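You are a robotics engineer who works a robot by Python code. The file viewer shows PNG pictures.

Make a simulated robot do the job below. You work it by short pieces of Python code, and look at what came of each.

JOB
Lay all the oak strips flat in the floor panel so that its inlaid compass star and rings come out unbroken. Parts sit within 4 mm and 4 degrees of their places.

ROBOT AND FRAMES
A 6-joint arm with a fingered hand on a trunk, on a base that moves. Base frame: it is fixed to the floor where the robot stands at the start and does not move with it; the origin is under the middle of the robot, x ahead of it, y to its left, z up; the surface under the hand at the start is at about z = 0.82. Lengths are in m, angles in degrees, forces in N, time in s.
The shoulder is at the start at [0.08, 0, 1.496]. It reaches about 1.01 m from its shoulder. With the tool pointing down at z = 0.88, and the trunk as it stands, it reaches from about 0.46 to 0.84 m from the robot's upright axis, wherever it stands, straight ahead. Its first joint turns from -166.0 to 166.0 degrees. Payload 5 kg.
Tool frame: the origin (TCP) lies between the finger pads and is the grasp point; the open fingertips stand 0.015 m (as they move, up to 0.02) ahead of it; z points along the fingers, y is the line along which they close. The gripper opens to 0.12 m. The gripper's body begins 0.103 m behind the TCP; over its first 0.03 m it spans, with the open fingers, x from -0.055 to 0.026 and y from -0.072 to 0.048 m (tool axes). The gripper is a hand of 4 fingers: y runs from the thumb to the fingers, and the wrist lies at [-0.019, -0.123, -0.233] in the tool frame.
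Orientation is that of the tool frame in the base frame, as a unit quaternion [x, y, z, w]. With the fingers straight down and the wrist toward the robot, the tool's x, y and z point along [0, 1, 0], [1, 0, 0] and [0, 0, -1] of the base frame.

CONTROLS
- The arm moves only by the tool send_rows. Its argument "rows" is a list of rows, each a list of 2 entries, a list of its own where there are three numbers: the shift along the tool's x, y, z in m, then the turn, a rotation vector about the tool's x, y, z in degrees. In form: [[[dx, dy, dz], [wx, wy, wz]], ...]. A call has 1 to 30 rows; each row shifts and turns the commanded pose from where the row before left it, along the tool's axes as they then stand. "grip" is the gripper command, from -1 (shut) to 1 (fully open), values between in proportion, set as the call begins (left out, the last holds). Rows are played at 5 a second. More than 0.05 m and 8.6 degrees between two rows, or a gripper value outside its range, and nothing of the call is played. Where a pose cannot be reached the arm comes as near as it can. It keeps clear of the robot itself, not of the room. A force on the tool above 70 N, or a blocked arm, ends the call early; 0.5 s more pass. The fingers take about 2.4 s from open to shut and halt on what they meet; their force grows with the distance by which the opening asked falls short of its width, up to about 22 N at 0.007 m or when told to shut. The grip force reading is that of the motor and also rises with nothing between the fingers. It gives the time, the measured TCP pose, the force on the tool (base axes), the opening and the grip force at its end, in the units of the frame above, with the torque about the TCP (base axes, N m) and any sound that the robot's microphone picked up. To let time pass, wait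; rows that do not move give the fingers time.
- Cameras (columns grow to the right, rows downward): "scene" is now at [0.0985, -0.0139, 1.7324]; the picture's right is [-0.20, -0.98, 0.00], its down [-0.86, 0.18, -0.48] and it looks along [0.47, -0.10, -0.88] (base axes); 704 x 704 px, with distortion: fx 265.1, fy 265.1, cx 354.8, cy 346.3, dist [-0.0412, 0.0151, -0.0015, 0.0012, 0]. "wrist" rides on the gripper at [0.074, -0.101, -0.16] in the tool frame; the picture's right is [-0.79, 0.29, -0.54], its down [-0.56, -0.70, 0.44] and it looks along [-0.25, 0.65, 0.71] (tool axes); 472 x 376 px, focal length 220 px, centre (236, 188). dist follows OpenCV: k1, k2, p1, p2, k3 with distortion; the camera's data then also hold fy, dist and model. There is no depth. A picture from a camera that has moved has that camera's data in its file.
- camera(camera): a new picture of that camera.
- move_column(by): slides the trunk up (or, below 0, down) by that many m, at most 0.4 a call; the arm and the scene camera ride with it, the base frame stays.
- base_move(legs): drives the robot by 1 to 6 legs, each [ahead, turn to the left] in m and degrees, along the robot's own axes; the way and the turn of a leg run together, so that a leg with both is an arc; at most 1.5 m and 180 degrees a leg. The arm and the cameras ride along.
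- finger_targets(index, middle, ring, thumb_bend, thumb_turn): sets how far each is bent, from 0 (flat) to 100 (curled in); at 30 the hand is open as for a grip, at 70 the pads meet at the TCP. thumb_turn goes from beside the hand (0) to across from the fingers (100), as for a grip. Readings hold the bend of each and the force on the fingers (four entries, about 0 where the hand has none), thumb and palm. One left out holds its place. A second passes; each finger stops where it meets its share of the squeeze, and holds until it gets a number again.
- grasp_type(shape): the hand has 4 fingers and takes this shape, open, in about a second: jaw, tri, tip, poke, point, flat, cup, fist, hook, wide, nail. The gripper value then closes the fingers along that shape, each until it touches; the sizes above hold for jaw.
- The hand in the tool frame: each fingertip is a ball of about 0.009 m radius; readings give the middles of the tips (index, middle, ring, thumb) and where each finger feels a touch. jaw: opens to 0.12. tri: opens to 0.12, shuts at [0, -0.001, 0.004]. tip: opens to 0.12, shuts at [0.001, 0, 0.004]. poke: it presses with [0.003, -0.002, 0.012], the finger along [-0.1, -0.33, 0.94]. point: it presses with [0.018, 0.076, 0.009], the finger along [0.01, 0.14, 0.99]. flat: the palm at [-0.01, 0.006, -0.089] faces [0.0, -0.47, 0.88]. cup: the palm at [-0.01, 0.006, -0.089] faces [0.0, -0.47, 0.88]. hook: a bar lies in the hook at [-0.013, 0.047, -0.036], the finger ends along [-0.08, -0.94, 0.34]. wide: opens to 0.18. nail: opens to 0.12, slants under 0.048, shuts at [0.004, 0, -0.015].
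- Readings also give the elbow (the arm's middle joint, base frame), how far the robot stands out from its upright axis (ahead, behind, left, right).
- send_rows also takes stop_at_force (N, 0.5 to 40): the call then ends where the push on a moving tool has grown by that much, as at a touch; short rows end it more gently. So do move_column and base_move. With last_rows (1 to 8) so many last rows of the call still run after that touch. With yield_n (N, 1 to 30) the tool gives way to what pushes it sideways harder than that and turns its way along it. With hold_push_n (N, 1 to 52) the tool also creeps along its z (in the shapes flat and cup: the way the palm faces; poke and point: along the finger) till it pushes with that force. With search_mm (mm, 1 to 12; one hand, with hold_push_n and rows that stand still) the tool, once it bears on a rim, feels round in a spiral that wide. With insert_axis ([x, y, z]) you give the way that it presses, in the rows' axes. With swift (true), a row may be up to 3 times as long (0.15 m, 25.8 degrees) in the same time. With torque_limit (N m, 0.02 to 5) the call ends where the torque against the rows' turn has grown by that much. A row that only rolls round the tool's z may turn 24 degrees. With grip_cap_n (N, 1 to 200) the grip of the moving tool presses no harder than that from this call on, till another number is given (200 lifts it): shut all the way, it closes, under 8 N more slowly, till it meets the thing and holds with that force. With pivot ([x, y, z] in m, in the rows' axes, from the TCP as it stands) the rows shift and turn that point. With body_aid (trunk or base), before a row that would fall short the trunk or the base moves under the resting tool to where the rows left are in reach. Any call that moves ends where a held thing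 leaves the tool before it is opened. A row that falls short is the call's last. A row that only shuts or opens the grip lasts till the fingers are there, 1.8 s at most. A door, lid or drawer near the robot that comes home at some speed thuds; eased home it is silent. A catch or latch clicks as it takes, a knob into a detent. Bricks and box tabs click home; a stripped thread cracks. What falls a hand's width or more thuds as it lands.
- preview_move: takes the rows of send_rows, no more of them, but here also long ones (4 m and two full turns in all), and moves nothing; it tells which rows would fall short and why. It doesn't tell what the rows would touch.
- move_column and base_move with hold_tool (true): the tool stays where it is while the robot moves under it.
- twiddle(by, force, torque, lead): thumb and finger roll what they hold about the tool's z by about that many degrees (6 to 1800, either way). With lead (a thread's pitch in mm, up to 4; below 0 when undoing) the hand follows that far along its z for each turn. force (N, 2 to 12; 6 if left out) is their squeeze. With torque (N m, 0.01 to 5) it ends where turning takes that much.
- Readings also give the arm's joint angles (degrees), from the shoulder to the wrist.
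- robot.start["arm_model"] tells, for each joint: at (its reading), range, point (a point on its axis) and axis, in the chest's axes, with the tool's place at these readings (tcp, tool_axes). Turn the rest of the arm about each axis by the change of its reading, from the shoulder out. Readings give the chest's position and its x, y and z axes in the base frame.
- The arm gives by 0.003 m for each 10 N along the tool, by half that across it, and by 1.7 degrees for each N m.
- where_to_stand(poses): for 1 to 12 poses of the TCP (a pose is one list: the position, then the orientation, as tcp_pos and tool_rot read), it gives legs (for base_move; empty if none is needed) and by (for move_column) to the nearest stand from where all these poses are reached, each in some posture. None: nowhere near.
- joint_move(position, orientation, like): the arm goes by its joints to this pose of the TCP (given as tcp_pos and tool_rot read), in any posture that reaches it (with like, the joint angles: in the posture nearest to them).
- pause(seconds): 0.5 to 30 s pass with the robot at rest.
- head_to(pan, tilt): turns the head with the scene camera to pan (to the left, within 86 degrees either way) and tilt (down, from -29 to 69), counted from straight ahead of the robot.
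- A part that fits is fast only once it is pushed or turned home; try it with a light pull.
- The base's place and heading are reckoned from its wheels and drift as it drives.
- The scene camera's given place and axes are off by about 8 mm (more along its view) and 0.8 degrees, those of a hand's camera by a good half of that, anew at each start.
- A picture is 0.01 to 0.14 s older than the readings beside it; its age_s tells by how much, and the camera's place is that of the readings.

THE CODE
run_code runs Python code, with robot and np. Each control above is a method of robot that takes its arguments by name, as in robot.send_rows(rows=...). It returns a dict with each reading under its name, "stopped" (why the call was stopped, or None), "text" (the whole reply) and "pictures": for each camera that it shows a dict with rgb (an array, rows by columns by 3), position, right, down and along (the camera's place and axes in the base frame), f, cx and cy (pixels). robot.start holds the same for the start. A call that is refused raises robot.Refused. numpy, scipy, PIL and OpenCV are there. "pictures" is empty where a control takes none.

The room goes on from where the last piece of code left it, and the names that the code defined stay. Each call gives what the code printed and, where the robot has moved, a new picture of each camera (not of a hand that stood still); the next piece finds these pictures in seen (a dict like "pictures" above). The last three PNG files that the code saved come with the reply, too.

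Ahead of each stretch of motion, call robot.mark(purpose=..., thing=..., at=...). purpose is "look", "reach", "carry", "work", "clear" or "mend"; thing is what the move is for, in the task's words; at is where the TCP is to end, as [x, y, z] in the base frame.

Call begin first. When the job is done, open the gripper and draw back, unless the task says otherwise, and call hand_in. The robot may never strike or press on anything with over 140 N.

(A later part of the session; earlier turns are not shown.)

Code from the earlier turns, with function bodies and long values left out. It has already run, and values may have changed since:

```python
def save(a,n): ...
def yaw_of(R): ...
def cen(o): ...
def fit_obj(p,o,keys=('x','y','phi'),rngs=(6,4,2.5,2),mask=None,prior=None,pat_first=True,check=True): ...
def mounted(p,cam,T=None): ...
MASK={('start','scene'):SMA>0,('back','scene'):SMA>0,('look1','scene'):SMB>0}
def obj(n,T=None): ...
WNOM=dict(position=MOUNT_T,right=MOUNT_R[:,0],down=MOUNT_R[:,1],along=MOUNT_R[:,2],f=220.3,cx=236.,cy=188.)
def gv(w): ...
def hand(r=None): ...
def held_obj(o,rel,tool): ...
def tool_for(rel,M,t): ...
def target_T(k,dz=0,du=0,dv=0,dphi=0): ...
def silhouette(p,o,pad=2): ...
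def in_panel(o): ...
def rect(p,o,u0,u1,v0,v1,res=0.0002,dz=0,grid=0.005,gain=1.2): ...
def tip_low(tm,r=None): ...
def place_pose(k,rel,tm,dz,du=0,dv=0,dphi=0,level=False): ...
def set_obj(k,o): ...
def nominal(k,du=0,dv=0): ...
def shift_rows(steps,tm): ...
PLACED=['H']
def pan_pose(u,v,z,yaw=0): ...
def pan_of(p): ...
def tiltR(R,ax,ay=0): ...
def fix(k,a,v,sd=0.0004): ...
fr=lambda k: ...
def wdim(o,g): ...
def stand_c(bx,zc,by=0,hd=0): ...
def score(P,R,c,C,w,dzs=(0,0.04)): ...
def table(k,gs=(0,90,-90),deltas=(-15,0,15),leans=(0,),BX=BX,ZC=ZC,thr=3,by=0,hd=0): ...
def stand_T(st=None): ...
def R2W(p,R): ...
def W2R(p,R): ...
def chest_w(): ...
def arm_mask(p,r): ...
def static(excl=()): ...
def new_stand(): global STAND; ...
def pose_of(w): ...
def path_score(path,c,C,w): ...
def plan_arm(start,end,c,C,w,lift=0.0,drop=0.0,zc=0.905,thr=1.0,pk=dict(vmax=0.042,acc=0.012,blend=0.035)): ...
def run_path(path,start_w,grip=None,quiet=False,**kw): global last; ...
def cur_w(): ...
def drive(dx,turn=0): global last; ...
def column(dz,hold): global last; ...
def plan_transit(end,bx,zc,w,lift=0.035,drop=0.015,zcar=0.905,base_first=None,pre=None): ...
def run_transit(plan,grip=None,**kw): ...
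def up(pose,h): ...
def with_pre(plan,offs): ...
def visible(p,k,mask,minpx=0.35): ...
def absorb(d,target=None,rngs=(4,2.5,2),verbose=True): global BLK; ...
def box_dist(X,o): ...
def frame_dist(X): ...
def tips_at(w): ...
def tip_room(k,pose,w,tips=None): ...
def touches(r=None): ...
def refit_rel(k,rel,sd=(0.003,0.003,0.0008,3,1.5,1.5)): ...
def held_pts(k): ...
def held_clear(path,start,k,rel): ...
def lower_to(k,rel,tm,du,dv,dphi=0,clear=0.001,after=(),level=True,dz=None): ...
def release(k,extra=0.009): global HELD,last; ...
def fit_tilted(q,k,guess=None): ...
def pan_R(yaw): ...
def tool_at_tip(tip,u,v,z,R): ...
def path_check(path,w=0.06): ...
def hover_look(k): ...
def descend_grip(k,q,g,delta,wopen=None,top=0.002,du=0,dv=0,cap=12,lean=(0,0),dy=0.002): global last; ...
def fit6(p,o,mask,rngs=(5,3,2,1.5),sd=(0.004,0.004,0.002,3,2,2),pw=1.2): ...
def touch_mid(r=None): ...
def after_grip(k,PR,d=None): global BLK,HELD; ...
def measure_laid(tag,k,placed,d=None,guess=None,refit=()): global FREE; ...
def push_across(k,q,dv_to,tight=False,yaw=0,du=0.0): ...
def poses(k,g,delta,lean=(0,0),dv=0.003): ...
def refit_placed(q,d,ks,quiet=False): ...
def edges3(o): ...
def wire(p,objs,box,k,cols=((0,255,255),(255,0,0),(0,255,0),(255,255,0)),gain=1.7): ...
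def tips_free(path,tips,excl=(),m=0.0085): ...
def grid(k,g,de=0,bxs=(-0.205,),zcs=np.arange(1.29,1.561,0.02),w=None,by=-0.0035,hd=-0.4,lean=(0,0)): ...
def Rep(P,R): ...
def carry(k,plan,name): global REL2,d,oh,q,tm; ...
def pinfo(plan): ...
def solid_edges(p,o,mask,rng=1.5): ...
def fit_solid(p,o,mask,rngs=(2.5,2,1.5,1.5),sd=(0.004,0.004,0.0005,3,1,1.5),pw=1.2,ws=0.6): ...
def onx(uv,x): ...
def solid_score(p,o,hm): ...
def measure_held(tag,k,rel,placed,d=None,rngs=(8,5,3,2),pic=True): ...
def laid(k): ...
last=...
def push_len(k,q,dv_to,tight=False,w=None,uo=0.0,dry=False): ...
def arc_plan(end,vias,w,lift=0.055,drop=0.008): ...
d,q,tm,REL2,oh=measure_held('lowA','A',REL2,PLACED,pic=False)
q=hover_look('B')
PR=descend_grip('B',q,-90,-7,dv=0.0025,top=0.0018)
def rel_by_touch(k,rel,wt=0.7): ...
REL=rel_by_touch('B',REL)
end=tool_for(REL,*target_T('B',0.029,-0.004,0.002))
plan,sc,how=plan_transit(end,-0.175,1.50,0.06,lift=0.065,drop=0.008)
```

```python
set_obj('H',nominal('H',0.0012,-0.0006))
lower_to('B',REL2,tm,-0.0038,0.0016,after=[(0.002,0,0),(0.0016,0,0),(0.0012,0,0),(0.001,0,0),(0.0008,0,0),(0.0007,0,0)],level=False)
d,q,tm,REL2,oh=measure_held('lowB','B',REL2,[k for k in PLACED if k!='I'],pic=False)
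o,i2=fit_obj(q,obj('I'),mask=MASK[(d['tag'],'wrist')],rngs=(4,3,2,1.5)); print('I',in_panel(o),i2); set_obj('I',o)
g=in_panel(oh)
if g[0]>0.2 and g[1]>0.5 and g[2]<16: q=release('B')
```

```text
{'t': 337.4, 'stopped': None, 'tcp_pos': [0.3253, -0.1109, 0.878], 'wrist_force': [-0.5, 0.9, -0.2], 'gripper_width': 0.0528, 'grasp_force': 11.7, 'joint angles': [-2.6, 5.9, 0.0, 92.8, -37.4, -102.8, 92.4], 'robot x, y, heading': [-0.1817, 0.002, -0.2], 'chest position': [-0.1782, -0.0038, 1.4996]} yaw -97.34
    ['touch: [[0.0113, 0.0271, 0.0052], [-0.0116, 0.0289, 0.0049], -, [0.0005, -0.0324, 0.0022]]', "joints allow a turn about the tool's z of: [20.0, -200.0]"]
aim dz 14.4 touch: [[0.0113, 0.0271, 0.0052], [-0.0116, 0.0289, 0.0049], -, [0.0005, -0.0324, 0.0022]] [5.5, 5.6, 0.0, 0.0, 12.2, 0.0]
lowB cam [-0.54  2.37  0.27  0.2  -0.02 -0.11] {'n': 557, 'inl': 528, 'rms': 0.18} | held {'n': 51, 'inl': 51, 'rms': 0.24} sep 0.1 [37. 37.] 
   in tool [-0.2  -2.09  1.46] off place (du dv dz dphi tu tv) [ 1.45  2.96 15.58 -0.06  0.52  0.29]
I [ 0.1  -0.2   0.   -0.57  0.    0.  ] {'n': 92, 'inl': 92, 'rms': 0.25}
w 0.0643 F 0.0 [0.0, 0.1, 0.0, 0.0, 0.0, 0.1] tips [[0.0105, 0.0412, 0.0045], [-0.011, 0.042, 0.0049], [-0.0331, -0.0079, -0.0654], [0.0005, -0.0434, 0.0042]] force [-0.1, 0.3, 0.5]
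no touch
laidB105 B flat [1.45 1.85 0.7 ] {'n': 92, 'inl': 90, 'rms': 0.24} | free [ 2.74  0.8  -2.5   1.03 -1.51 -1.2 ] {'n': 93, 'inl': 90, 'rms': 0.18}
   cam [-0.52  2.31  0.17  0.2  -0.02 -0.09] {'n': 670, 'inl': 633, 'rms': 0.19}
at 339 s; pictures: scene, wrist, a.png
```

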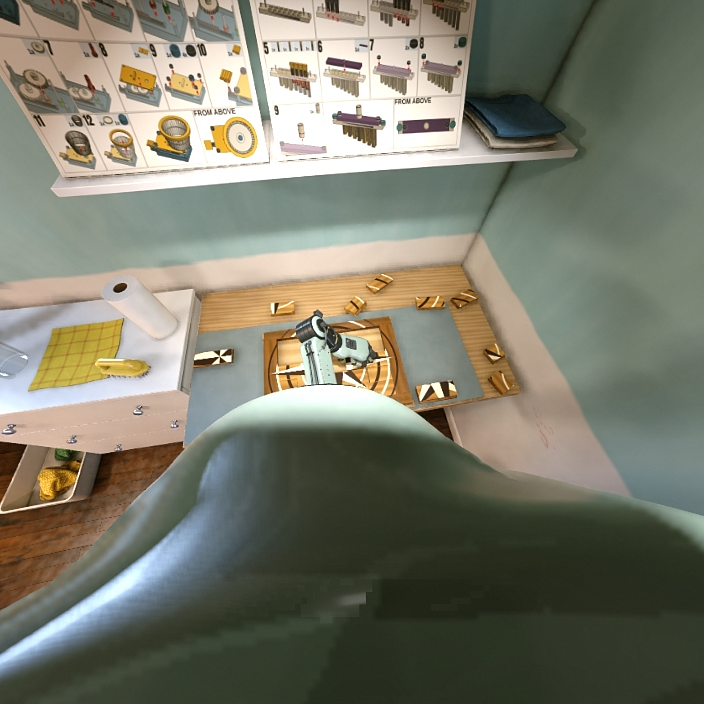

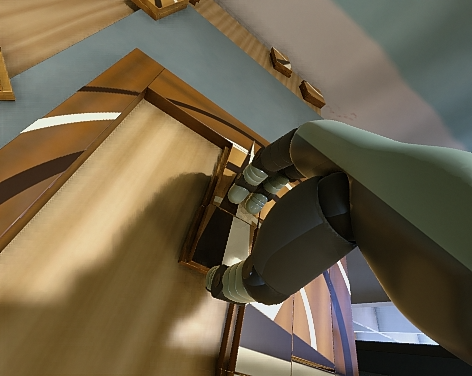

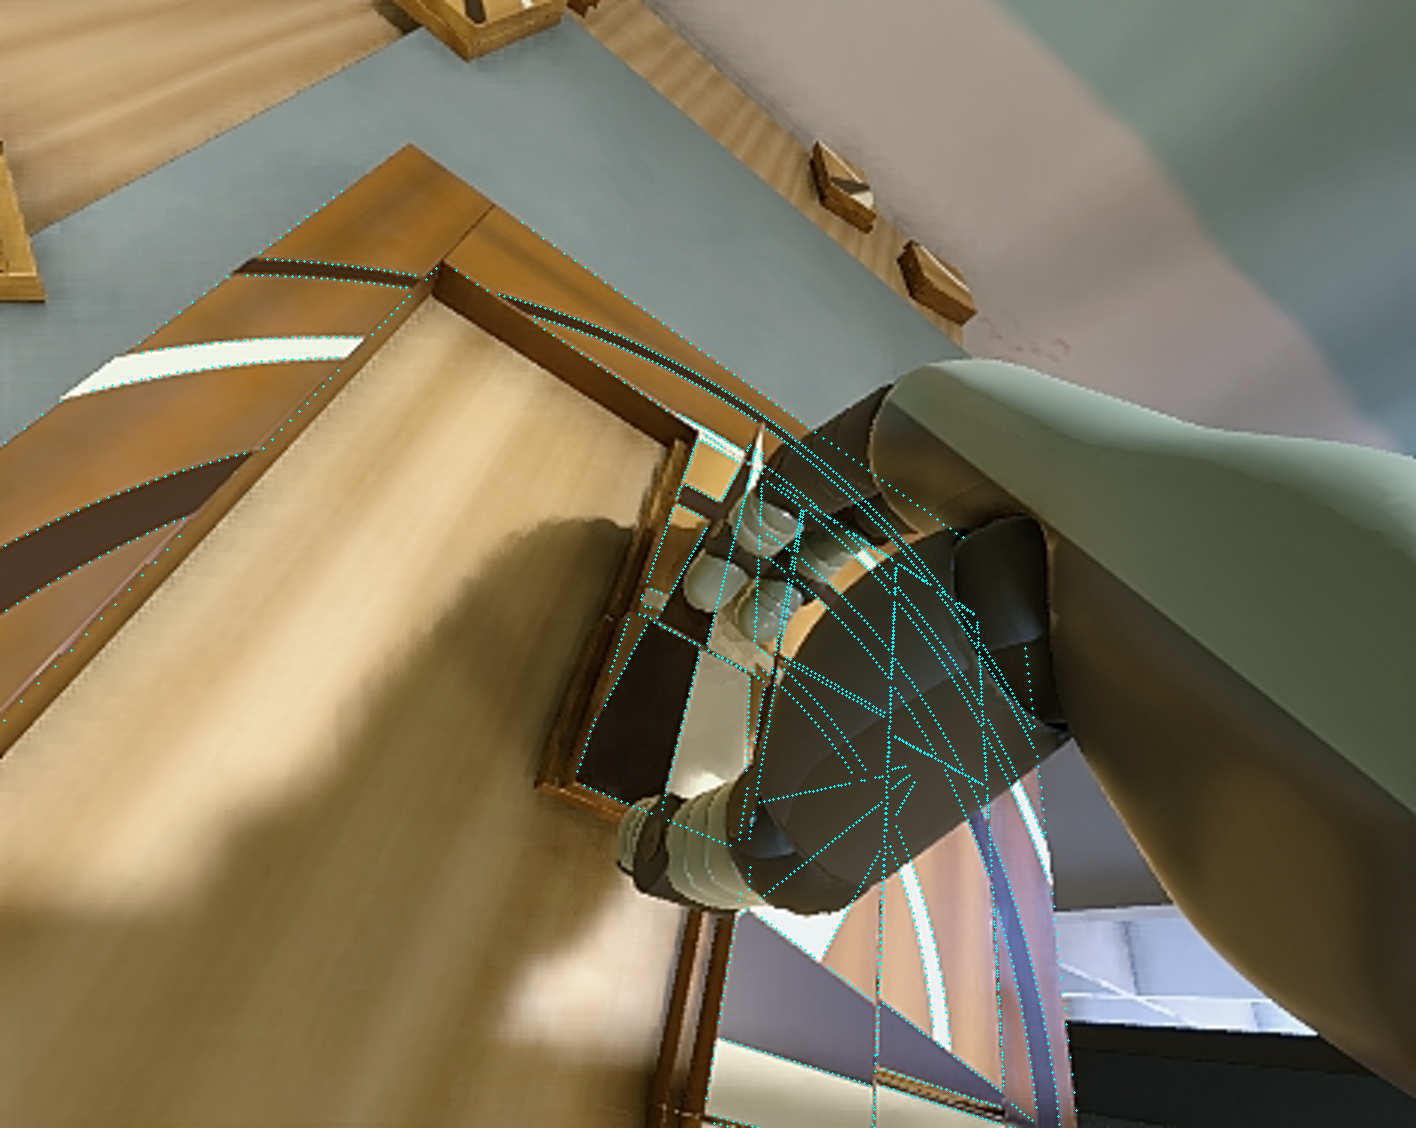

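```python
q=push_len('B',q,-0.0015,True,w=0.078)
```

```text
tips free [6.4 7.8 7.6 7.5 7.4 9.7 5.3 4.5] [20.9] arm 11.5
w 0.0776 F 0.0 [0.1, 0.1, 0.0, 0.0, 0.1, 0.0] tips [[0.0111, 0.0485, 0.0055], [-0.0108, 0.0475, 0.0048], [-0.0333, -0.0078, -0.0652], [0.0001, -0.0493, 0.004]] force [0.4, 0.0, -0.3]
befB B flat [1.45 1.85 0.7 ] {'n': 0, 'rms': 9} | free [1.45 1.85 0.   0.7  0.   0.  ] {'n': 0, 'rms': 9, 'inl': 0}
   cam [-0.77  2.08 -0.92  0.06  0.18 -0.03] {'n': 689, 'inl': 666, 'rms': 0.25}
{'t': 342.5, 'stopped': None, 'tcp_pos': [0.3672, -0.0642, 0.8665], 'wrist_force': [0.9, 0.9, -0.5], 'gripper_width': 0.0785, 'grasp_force': 0.1, 'joint angles': [-8.5, 10.3, 0.0, 85.2, -37.2, -99.7, 94.2], 'robot x, y, heading': [-0.1817, 0.002, -0.2], 'chest position': [-0.1779, -0.0039, 1.4996]} yaw -91.03
    ['touch: [-, [-0.0179, 0.048, 0.0074], -, -]', "joints allow a turn about the tool's z of: [40.0, -220.0]"]
touch: [-, [-0.0179, 0.048, 0.0074], -, -] [0.0, 1.5, 0.0, 0.2, 0.0, 0.0]
pushB B flat [ 1.45 -2.1  -0.44] {'n': 9, 'inl': 9, 'rms': 0.1} | free [ 1.45 -2.1   0.   -0.44  0.    0.  ] {'n': 9, 'rms': 9, 'inl': 0}
   cam [-0.89  3.09 -0.87  0.16  0.06  0.06] {'n': 691, 'inl': 641, 'rms': 0.24}
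tip [76.6 32.7  1.6] -> edge offset -2.4
at 342 s; pictures: scene, wrist, a.png
```

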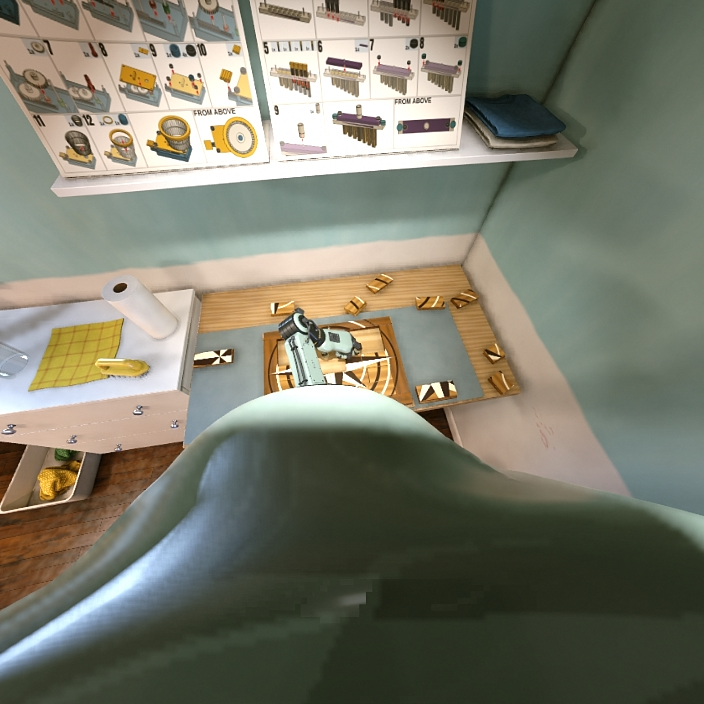

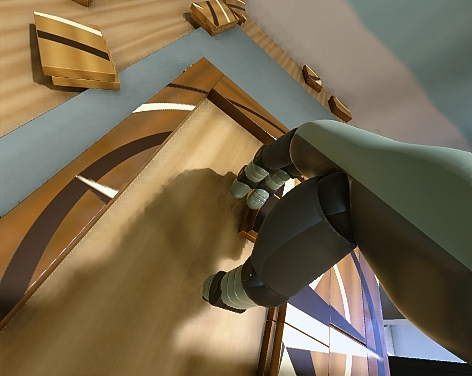

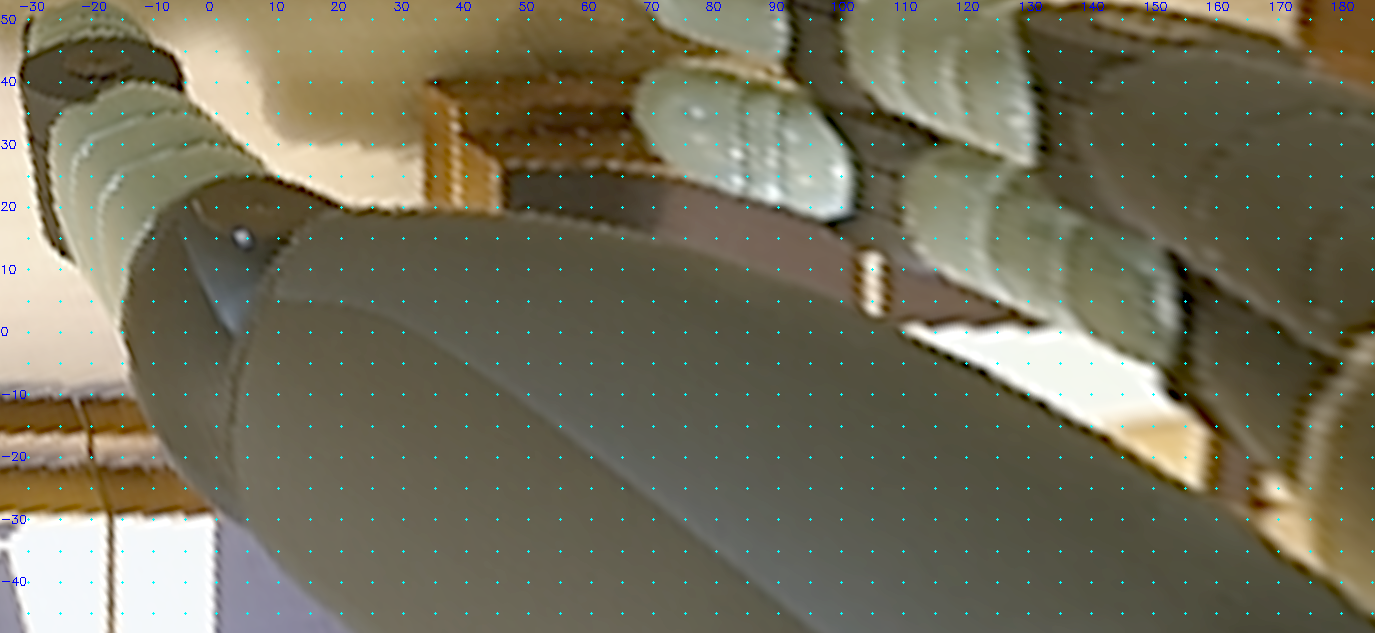

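```python
set_obj('B',nominal('B',0.0014,-0.0018))
pk,pl_=poses('D',0,0)
plan,sc,how=plan_transit(up(pk,0.04),None,None,0.08,lift=0.035,drop=0.0); print(sc,how,pinfo(plan)); assert sc>2
robot.mark(purpose='reach',thing='oak strip (middle row, star centre)',at=Rep(*pk))
run_transit(with_pre(plan,[(0.003,0,0.001)]))
q=hover_look('D'); print(tip_room('D',poses('D',0,0)[0],0.078))
```

```text
11.97785515586719 (0, 0, 0.5) [('arm', 16)]
{'t': 346.3, 'stopped': None, 'tcp_pos': [0.4397, 0.4067, 0.8937], 'wrist_force': [-0.6, 0.1, 0.1], 'gripper_width': 0.0784, 'grasp_force': 0.1, 'joint angles': [-43.9, 29.6, 0.0, 60.8, -27.8, -65.5, 51.0], 'robot x, y, heading': [-0.1817, 0.002, -0.2], 'chest position': [-0.1781, -0.0037, 1.4996]} yaw -1.30
    ["joints allow a turn about the tool's z of: [40.0, -100.0]"]
cam [-0.4 -0.1  0.2] {'D': (200, 0.15, [0.0, -0.0, -0.0]), 'PAN': (139, 0.37, '')}
('D',) x=0.4383 y=0.4090 phi=-1.1476 u0=-0.0951 u1=0.0434 v0=-0.0280 v1=0.0280 dz=0.0002 tu=-0.0077 tv=0.0030
{'D': [6.2, 6.2, 11.5]}
at 346 s; pictures: scene, wrist, a.png
```

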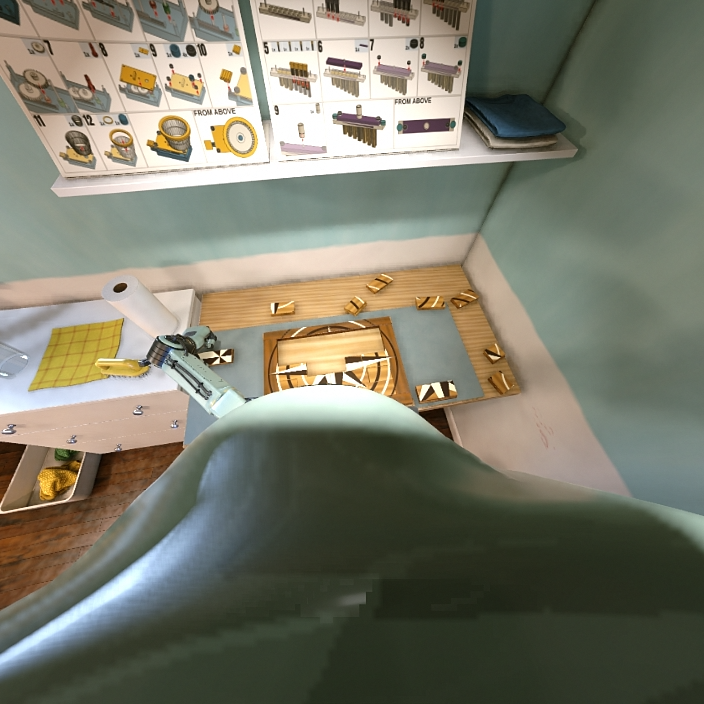

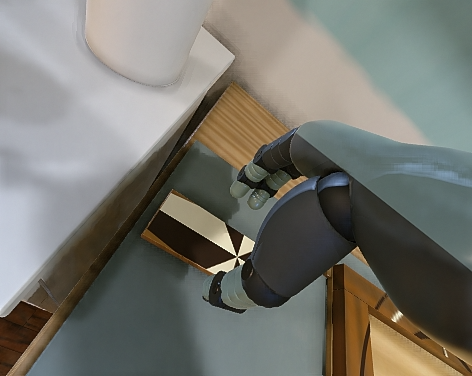

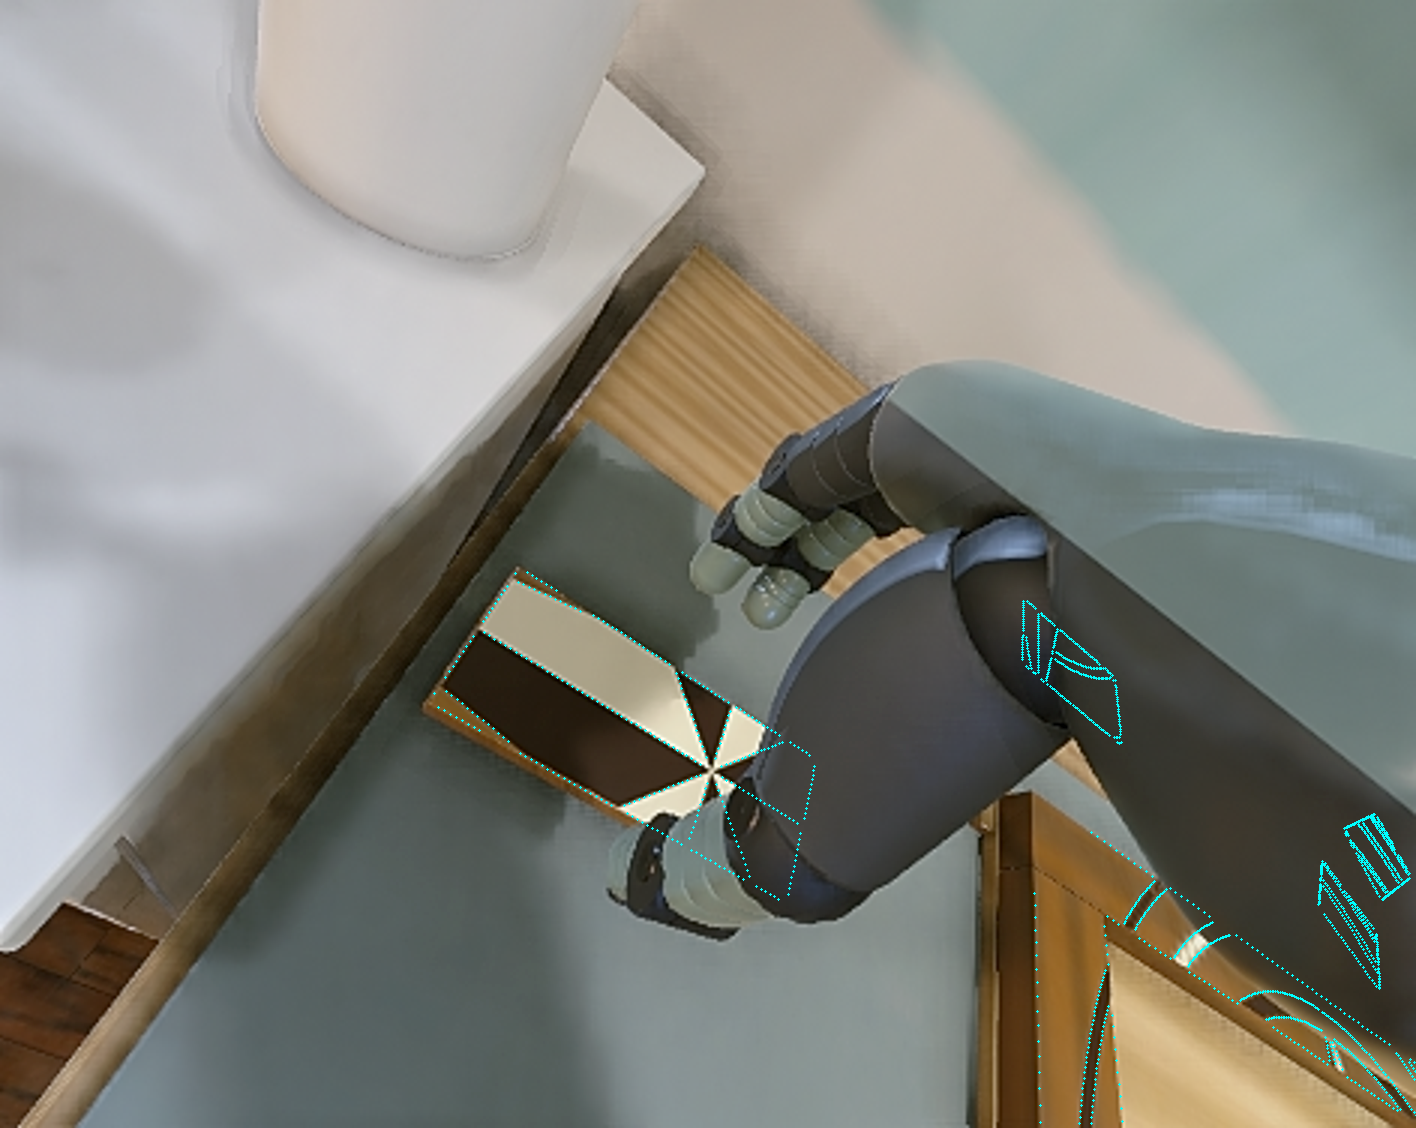

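```python
PR=descend_grip('D',q,0,0); REL=after_grip('D',PR)
end=tool_for(REL,*target_T('D',0.029,0.0007,0.002))
plan,sc,how=plan_transit(end,None,None,0.06,lift=0.055,drop=0.008); hc=held_clear(plan[0][1],plan[0][2],'D',REL); print(sc,how,len(plan[0][1]),hc)
if sc>2 and hc.min()>8 and last['finger forces'][4]>6: carry('D',plan,'oak strip (middle row, star centre)')
```

```text
w 0.0494 F 11.9 [7.0, 6.1, 0.0, 0.0, 11.3, 0.1] tips [[0.0112, 0.0314, 0.0054], [-0.0111, 0.0314, 0.0041], [-0.0326, -0.0069, -0.0753], [-0.0005, -0.04, 0.0028]] force [0.5, 0.3, 1.8]
touch: [[0.0108, 0.0249, 0.0055], [-0.0082, 0.0268, 0.0106], -, [0.0002, -0.0324, 0.004]]
arm error [2.7 0.5 0.3] {'n': 63, 'inl': 63, 'rms': 0.16} | strip moved [ 0.8 -0.8  0. ] 0.2 [0. 0.] {'n': 126, 'inl': 111, 'rms': 0.2} in tool [-1.34 -3.86  2.21]
11.96020027180095 (0, 0, 0.5) 15 [121. 121. 111.  74.  39.  25.  24.  24.  23.  22.  21.  20.  19.  16.  11.]
{'t': 354.7, 'stopped': None, 'tcp_pos': [0.3339, -0.0083, 0.8925], 'wrist_force': [0.4, 0.1, -1.4], 'gripper_width': 0.0491, 'grasp_force': 12.4, 'joint angles': [3.7, -9.8, 0.0, 111.9, 2.0, -64.9, -2.7], 'robot x, y, heading': [-0.1817, 0.002, -0.2], 'chest position': [-0.1782, -0.0039, 1.4996]} yaw -1.54
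    ['touch: [[0.0101, 0.0236, 0.0046], [-0.0076, 0.0273, 0.0106], -, [-0.0002, -0.0322, 0.0046]]', "joints allow a turn about the tool's z of: [100.0, -110.0]"]
hovD cam [-0.   -0.66 -0.01  0.1   0.1   0.07] {'n': 1965, 'inl': 1837, 'rms': 0.32} | held {'n': 125, 'inl': 121, 'rms': 0.24} sep 0.1 [79. 80.] 
   in tool [-1.57 -3.89  2.24] off place (du dv dz dphi tu tv) [ 3.07  4.77 28.99  0.66 -0.62  0.06]
    G [-0.23 -1.58  0.15] -> [-0.62 -0.63  0.07] {'n': 104, 'inl': 100, 'rms': 0.19}
    F [-1.   -0.94 -0.2 ] -> [-0.93 -1.03 -0.27] {'n': 276, 'inl': 269, 'rms': 0.28}
    E [-0.5 -1.2  0. ] -> [-0.7  -0.92  0.19] {'n': 215, 'inl': 206, 'rms': 0.23}
    I [ 0.1  -0.2  -0.57] -> [ 0.49 -0.46 -0.25] {'n': 271, 'inl': 265, 'rms': 0.24}
    A [ 0.02 -1.5   0.01] -> [ 0.02 -1.51  0.04] {'n': 296, 'inl': 293, 'rms': 0.24}
    B [ 1.4 -1.8  0. ] -> [ 2.12 -1.35 -0.14] {'n': 81, 'inl': 77, 'rms': 0.19}
at 355 s; pictures: scene, wrist, b.png, a.png
```

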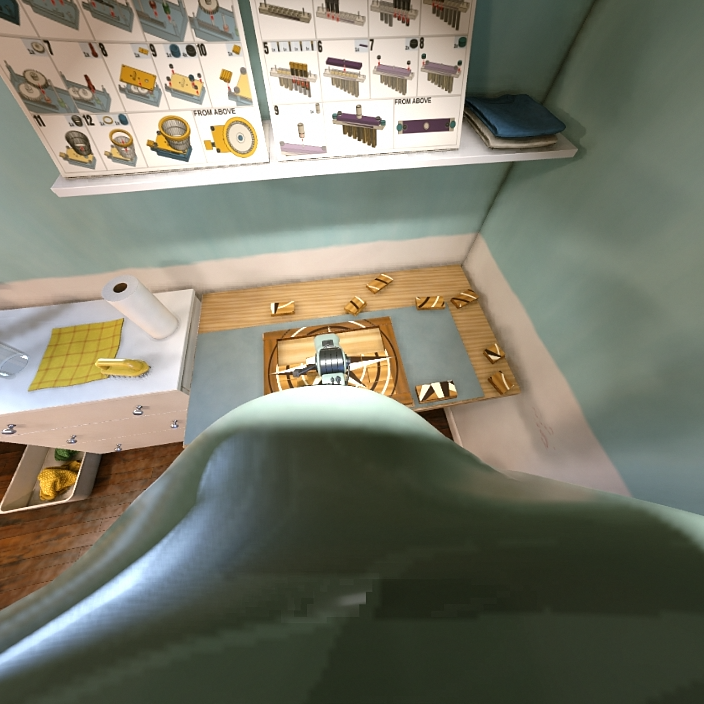

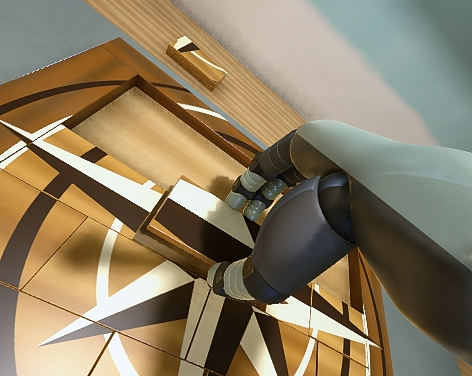

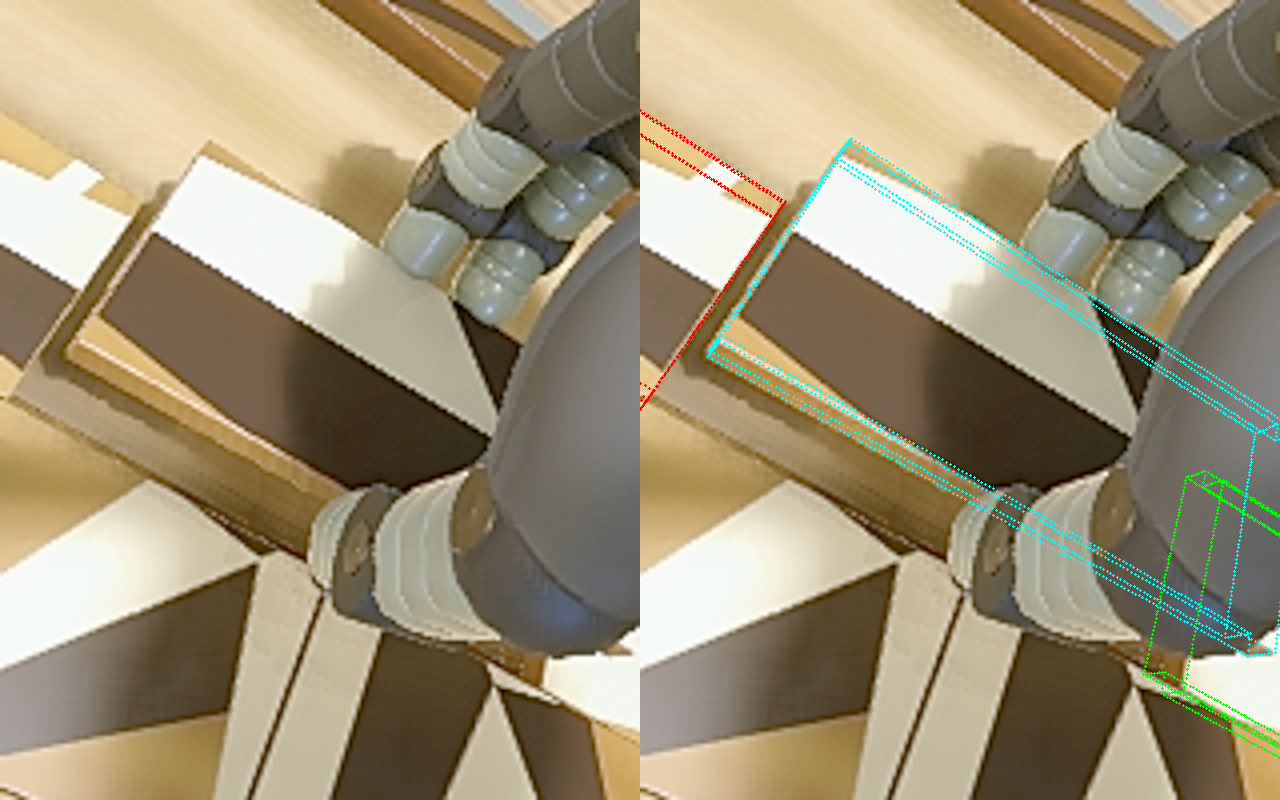

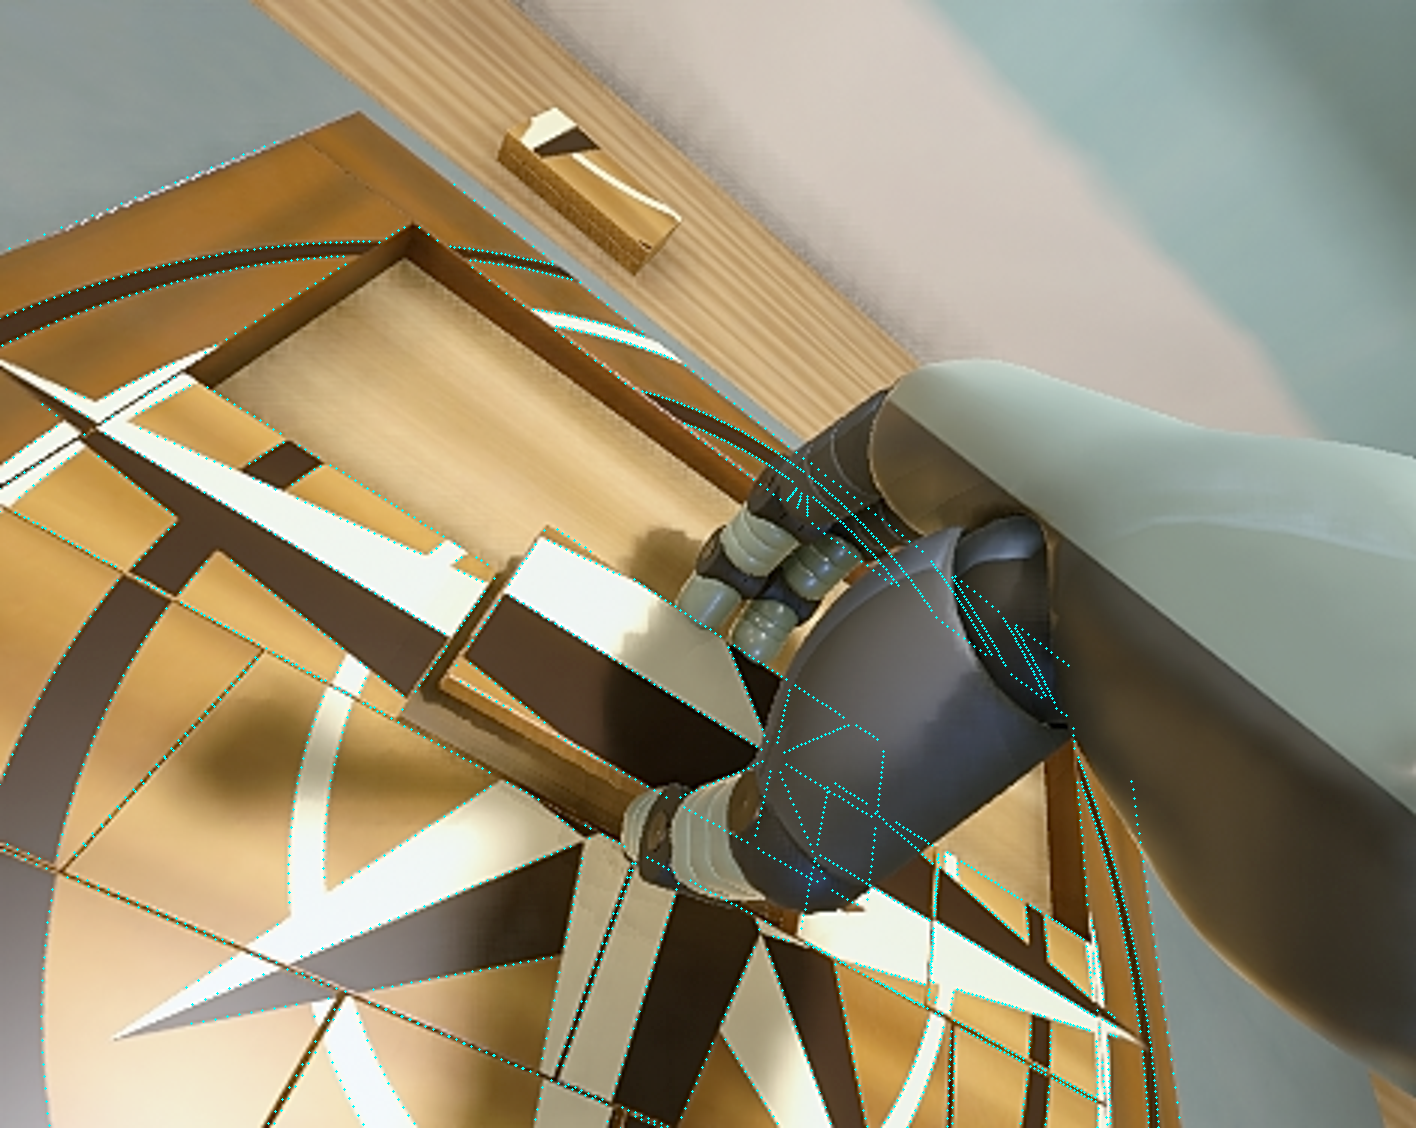

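```python
set_obj('B',nominal('B',0.0017,-0.0015)); set_obj('G',nominal('G',-0.0004,-0.001))
lower_to('D',REL2,tm,0.0010,0.002,level=False)
d,q,tm,REL2,oh=measure_held('lowD','D',REL2,PLACED,pic=False)
g=in_panel(oh)
if g[1]>0.8 and g[2]<15.8: q=release('D')
```

```text
{'t': 356.1, 'stopped': None, 'tcp_pos': [0.3299, -0.0061, 0.8764], 'wrist_force': [0.0, 0.1, -1.2], 'gripper_width': 0.0491, 'grasp_force': 11.4, 'joint angles': [2.8, -10.6, 0.0, 110.0, 0.6, -62.2, -0.6], 'robot x, y, heading': [-0.1817, 0.002, -0.2], 'chest position': [-0.1782, -0.0039, 1.4996]} yaw -2.59
    ['touch: [[0.0116, 0.0238, 0.0046], [-0.0076, 0.0274, 0.0105], -, [-0.0005, -0.0316, 0.0043]]', "joints allow a turn about the tool's z of: [100.0, -120.0]"]
aim dz 13.5 touch: [[0.0116, 0.0238, 0.0046], [-0.0076, 0.0274, 0.0105], -, [-0.0005, -0.0316, 0.0043]] [6.1, 5.2, 0.0, 0.1, 11.0, 0.0]
lowD cam [ 0.7  -0.28  0.53  0.11  0.12  0.  ] {'n': 1909, 'inl': 1785, 'rms': 0.27} | held {'n': 125, 'inl': 121, 'rms': 0.27} sep 0.0 [81. 80.] 
   in tool [-1.57 -3.85  2.26] off place (du dv dz dphi tu tv) [ 0.15  1.3  13.66 -0.22 -0.74  0.15]
w 0.0611 F 0.0 [0.1, 0.0, 0.2, 0.0, 0.1, 0.1] tips [[0.0119, 0.04, 0.0052], [-0.0111, 0.0399, 0.0052], [-0.0329, -0.0086, -0.0666], [0.0, -0.0411, 0.003]] force [0.5, 0.9, -0.3]
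no touch
laidD112 D flat [-0.25  0.54 -0.56] {'n': 159, 'inl': 152, 'rms': 0.17} | free [-0.32 -0.22  1.41  0.52 -1.23  2.02] {'n': 158, 'inl': 153, 'rms': 0.13}
   cam [ 0.61 -0.26  0.47  0.11  0.1   0.01] {'n': 1935, 'inl': 1808, 'rms': 0.28}
at 358 s; pictures: scene, wrist, a.png
```

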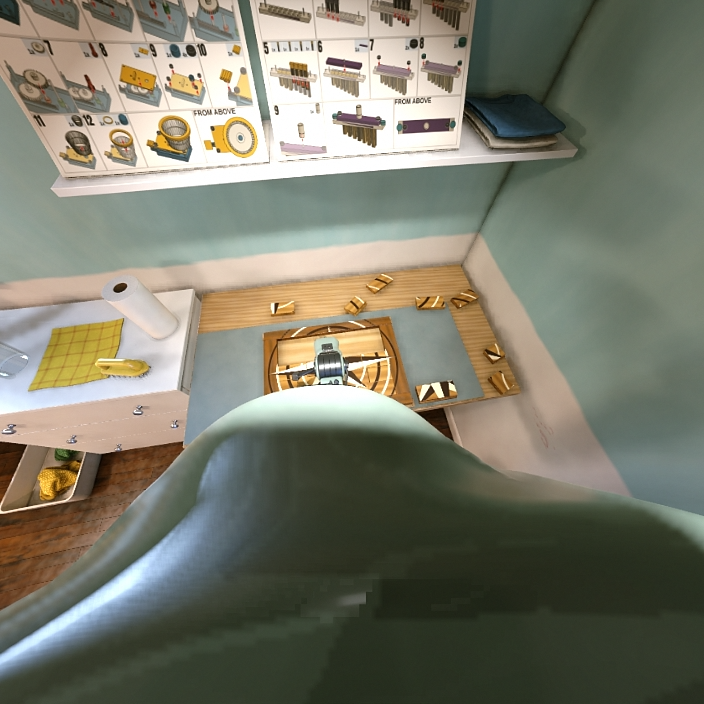

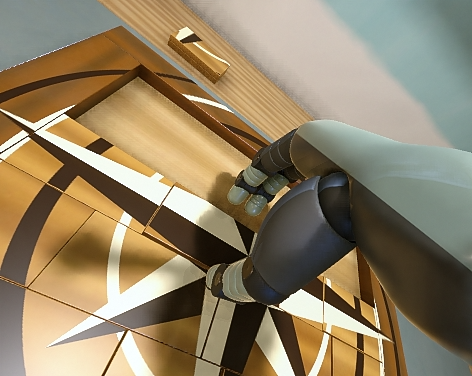

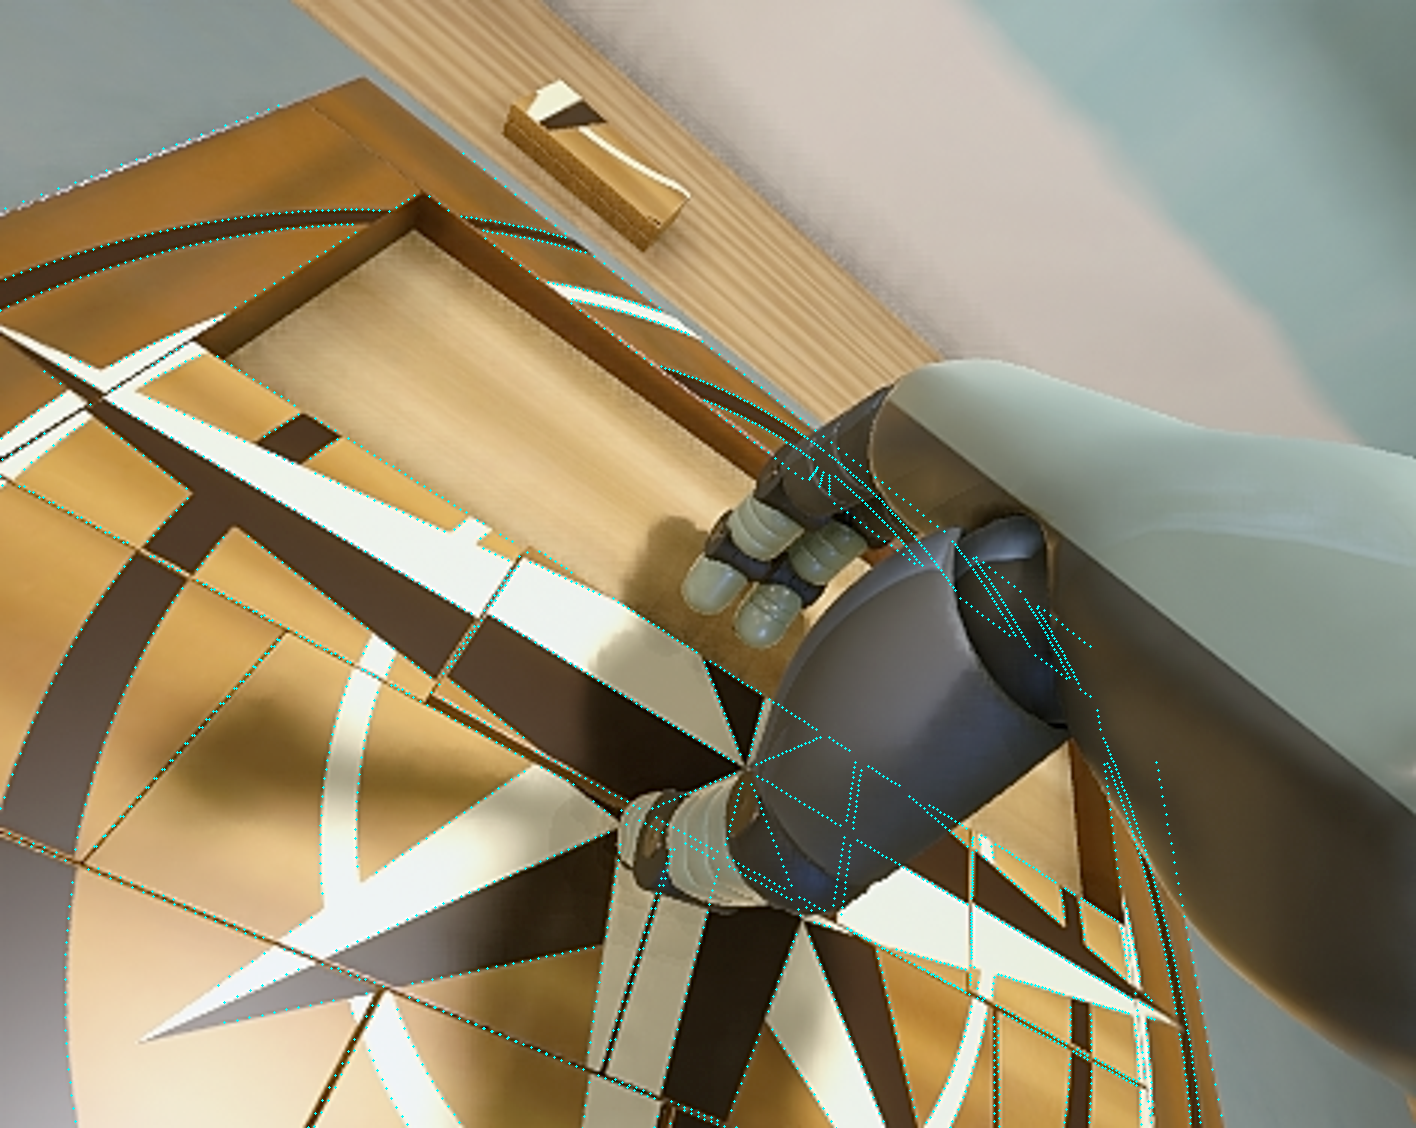

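```python
o6,i6=fit_tilted(q,'D'); print(in_panel(o6),i6)
save(wire(q,[obj('D'),obj('A'),obj('F')],(130,260,170,285),6,gain=1.3),'a.png')
save(rect(q,obj('PAN'),-0.13,0.01,-0.05,0.04,res=0.00012,grid=0,gain=1.2),'b.png')
```

```text
[-0.2   0.45  0.2   0.17 -0.35  1.33] {'n': 159, 'inl': 154, 'rms': 0.18}
at 358 s; pictures: a.png, b.png
```

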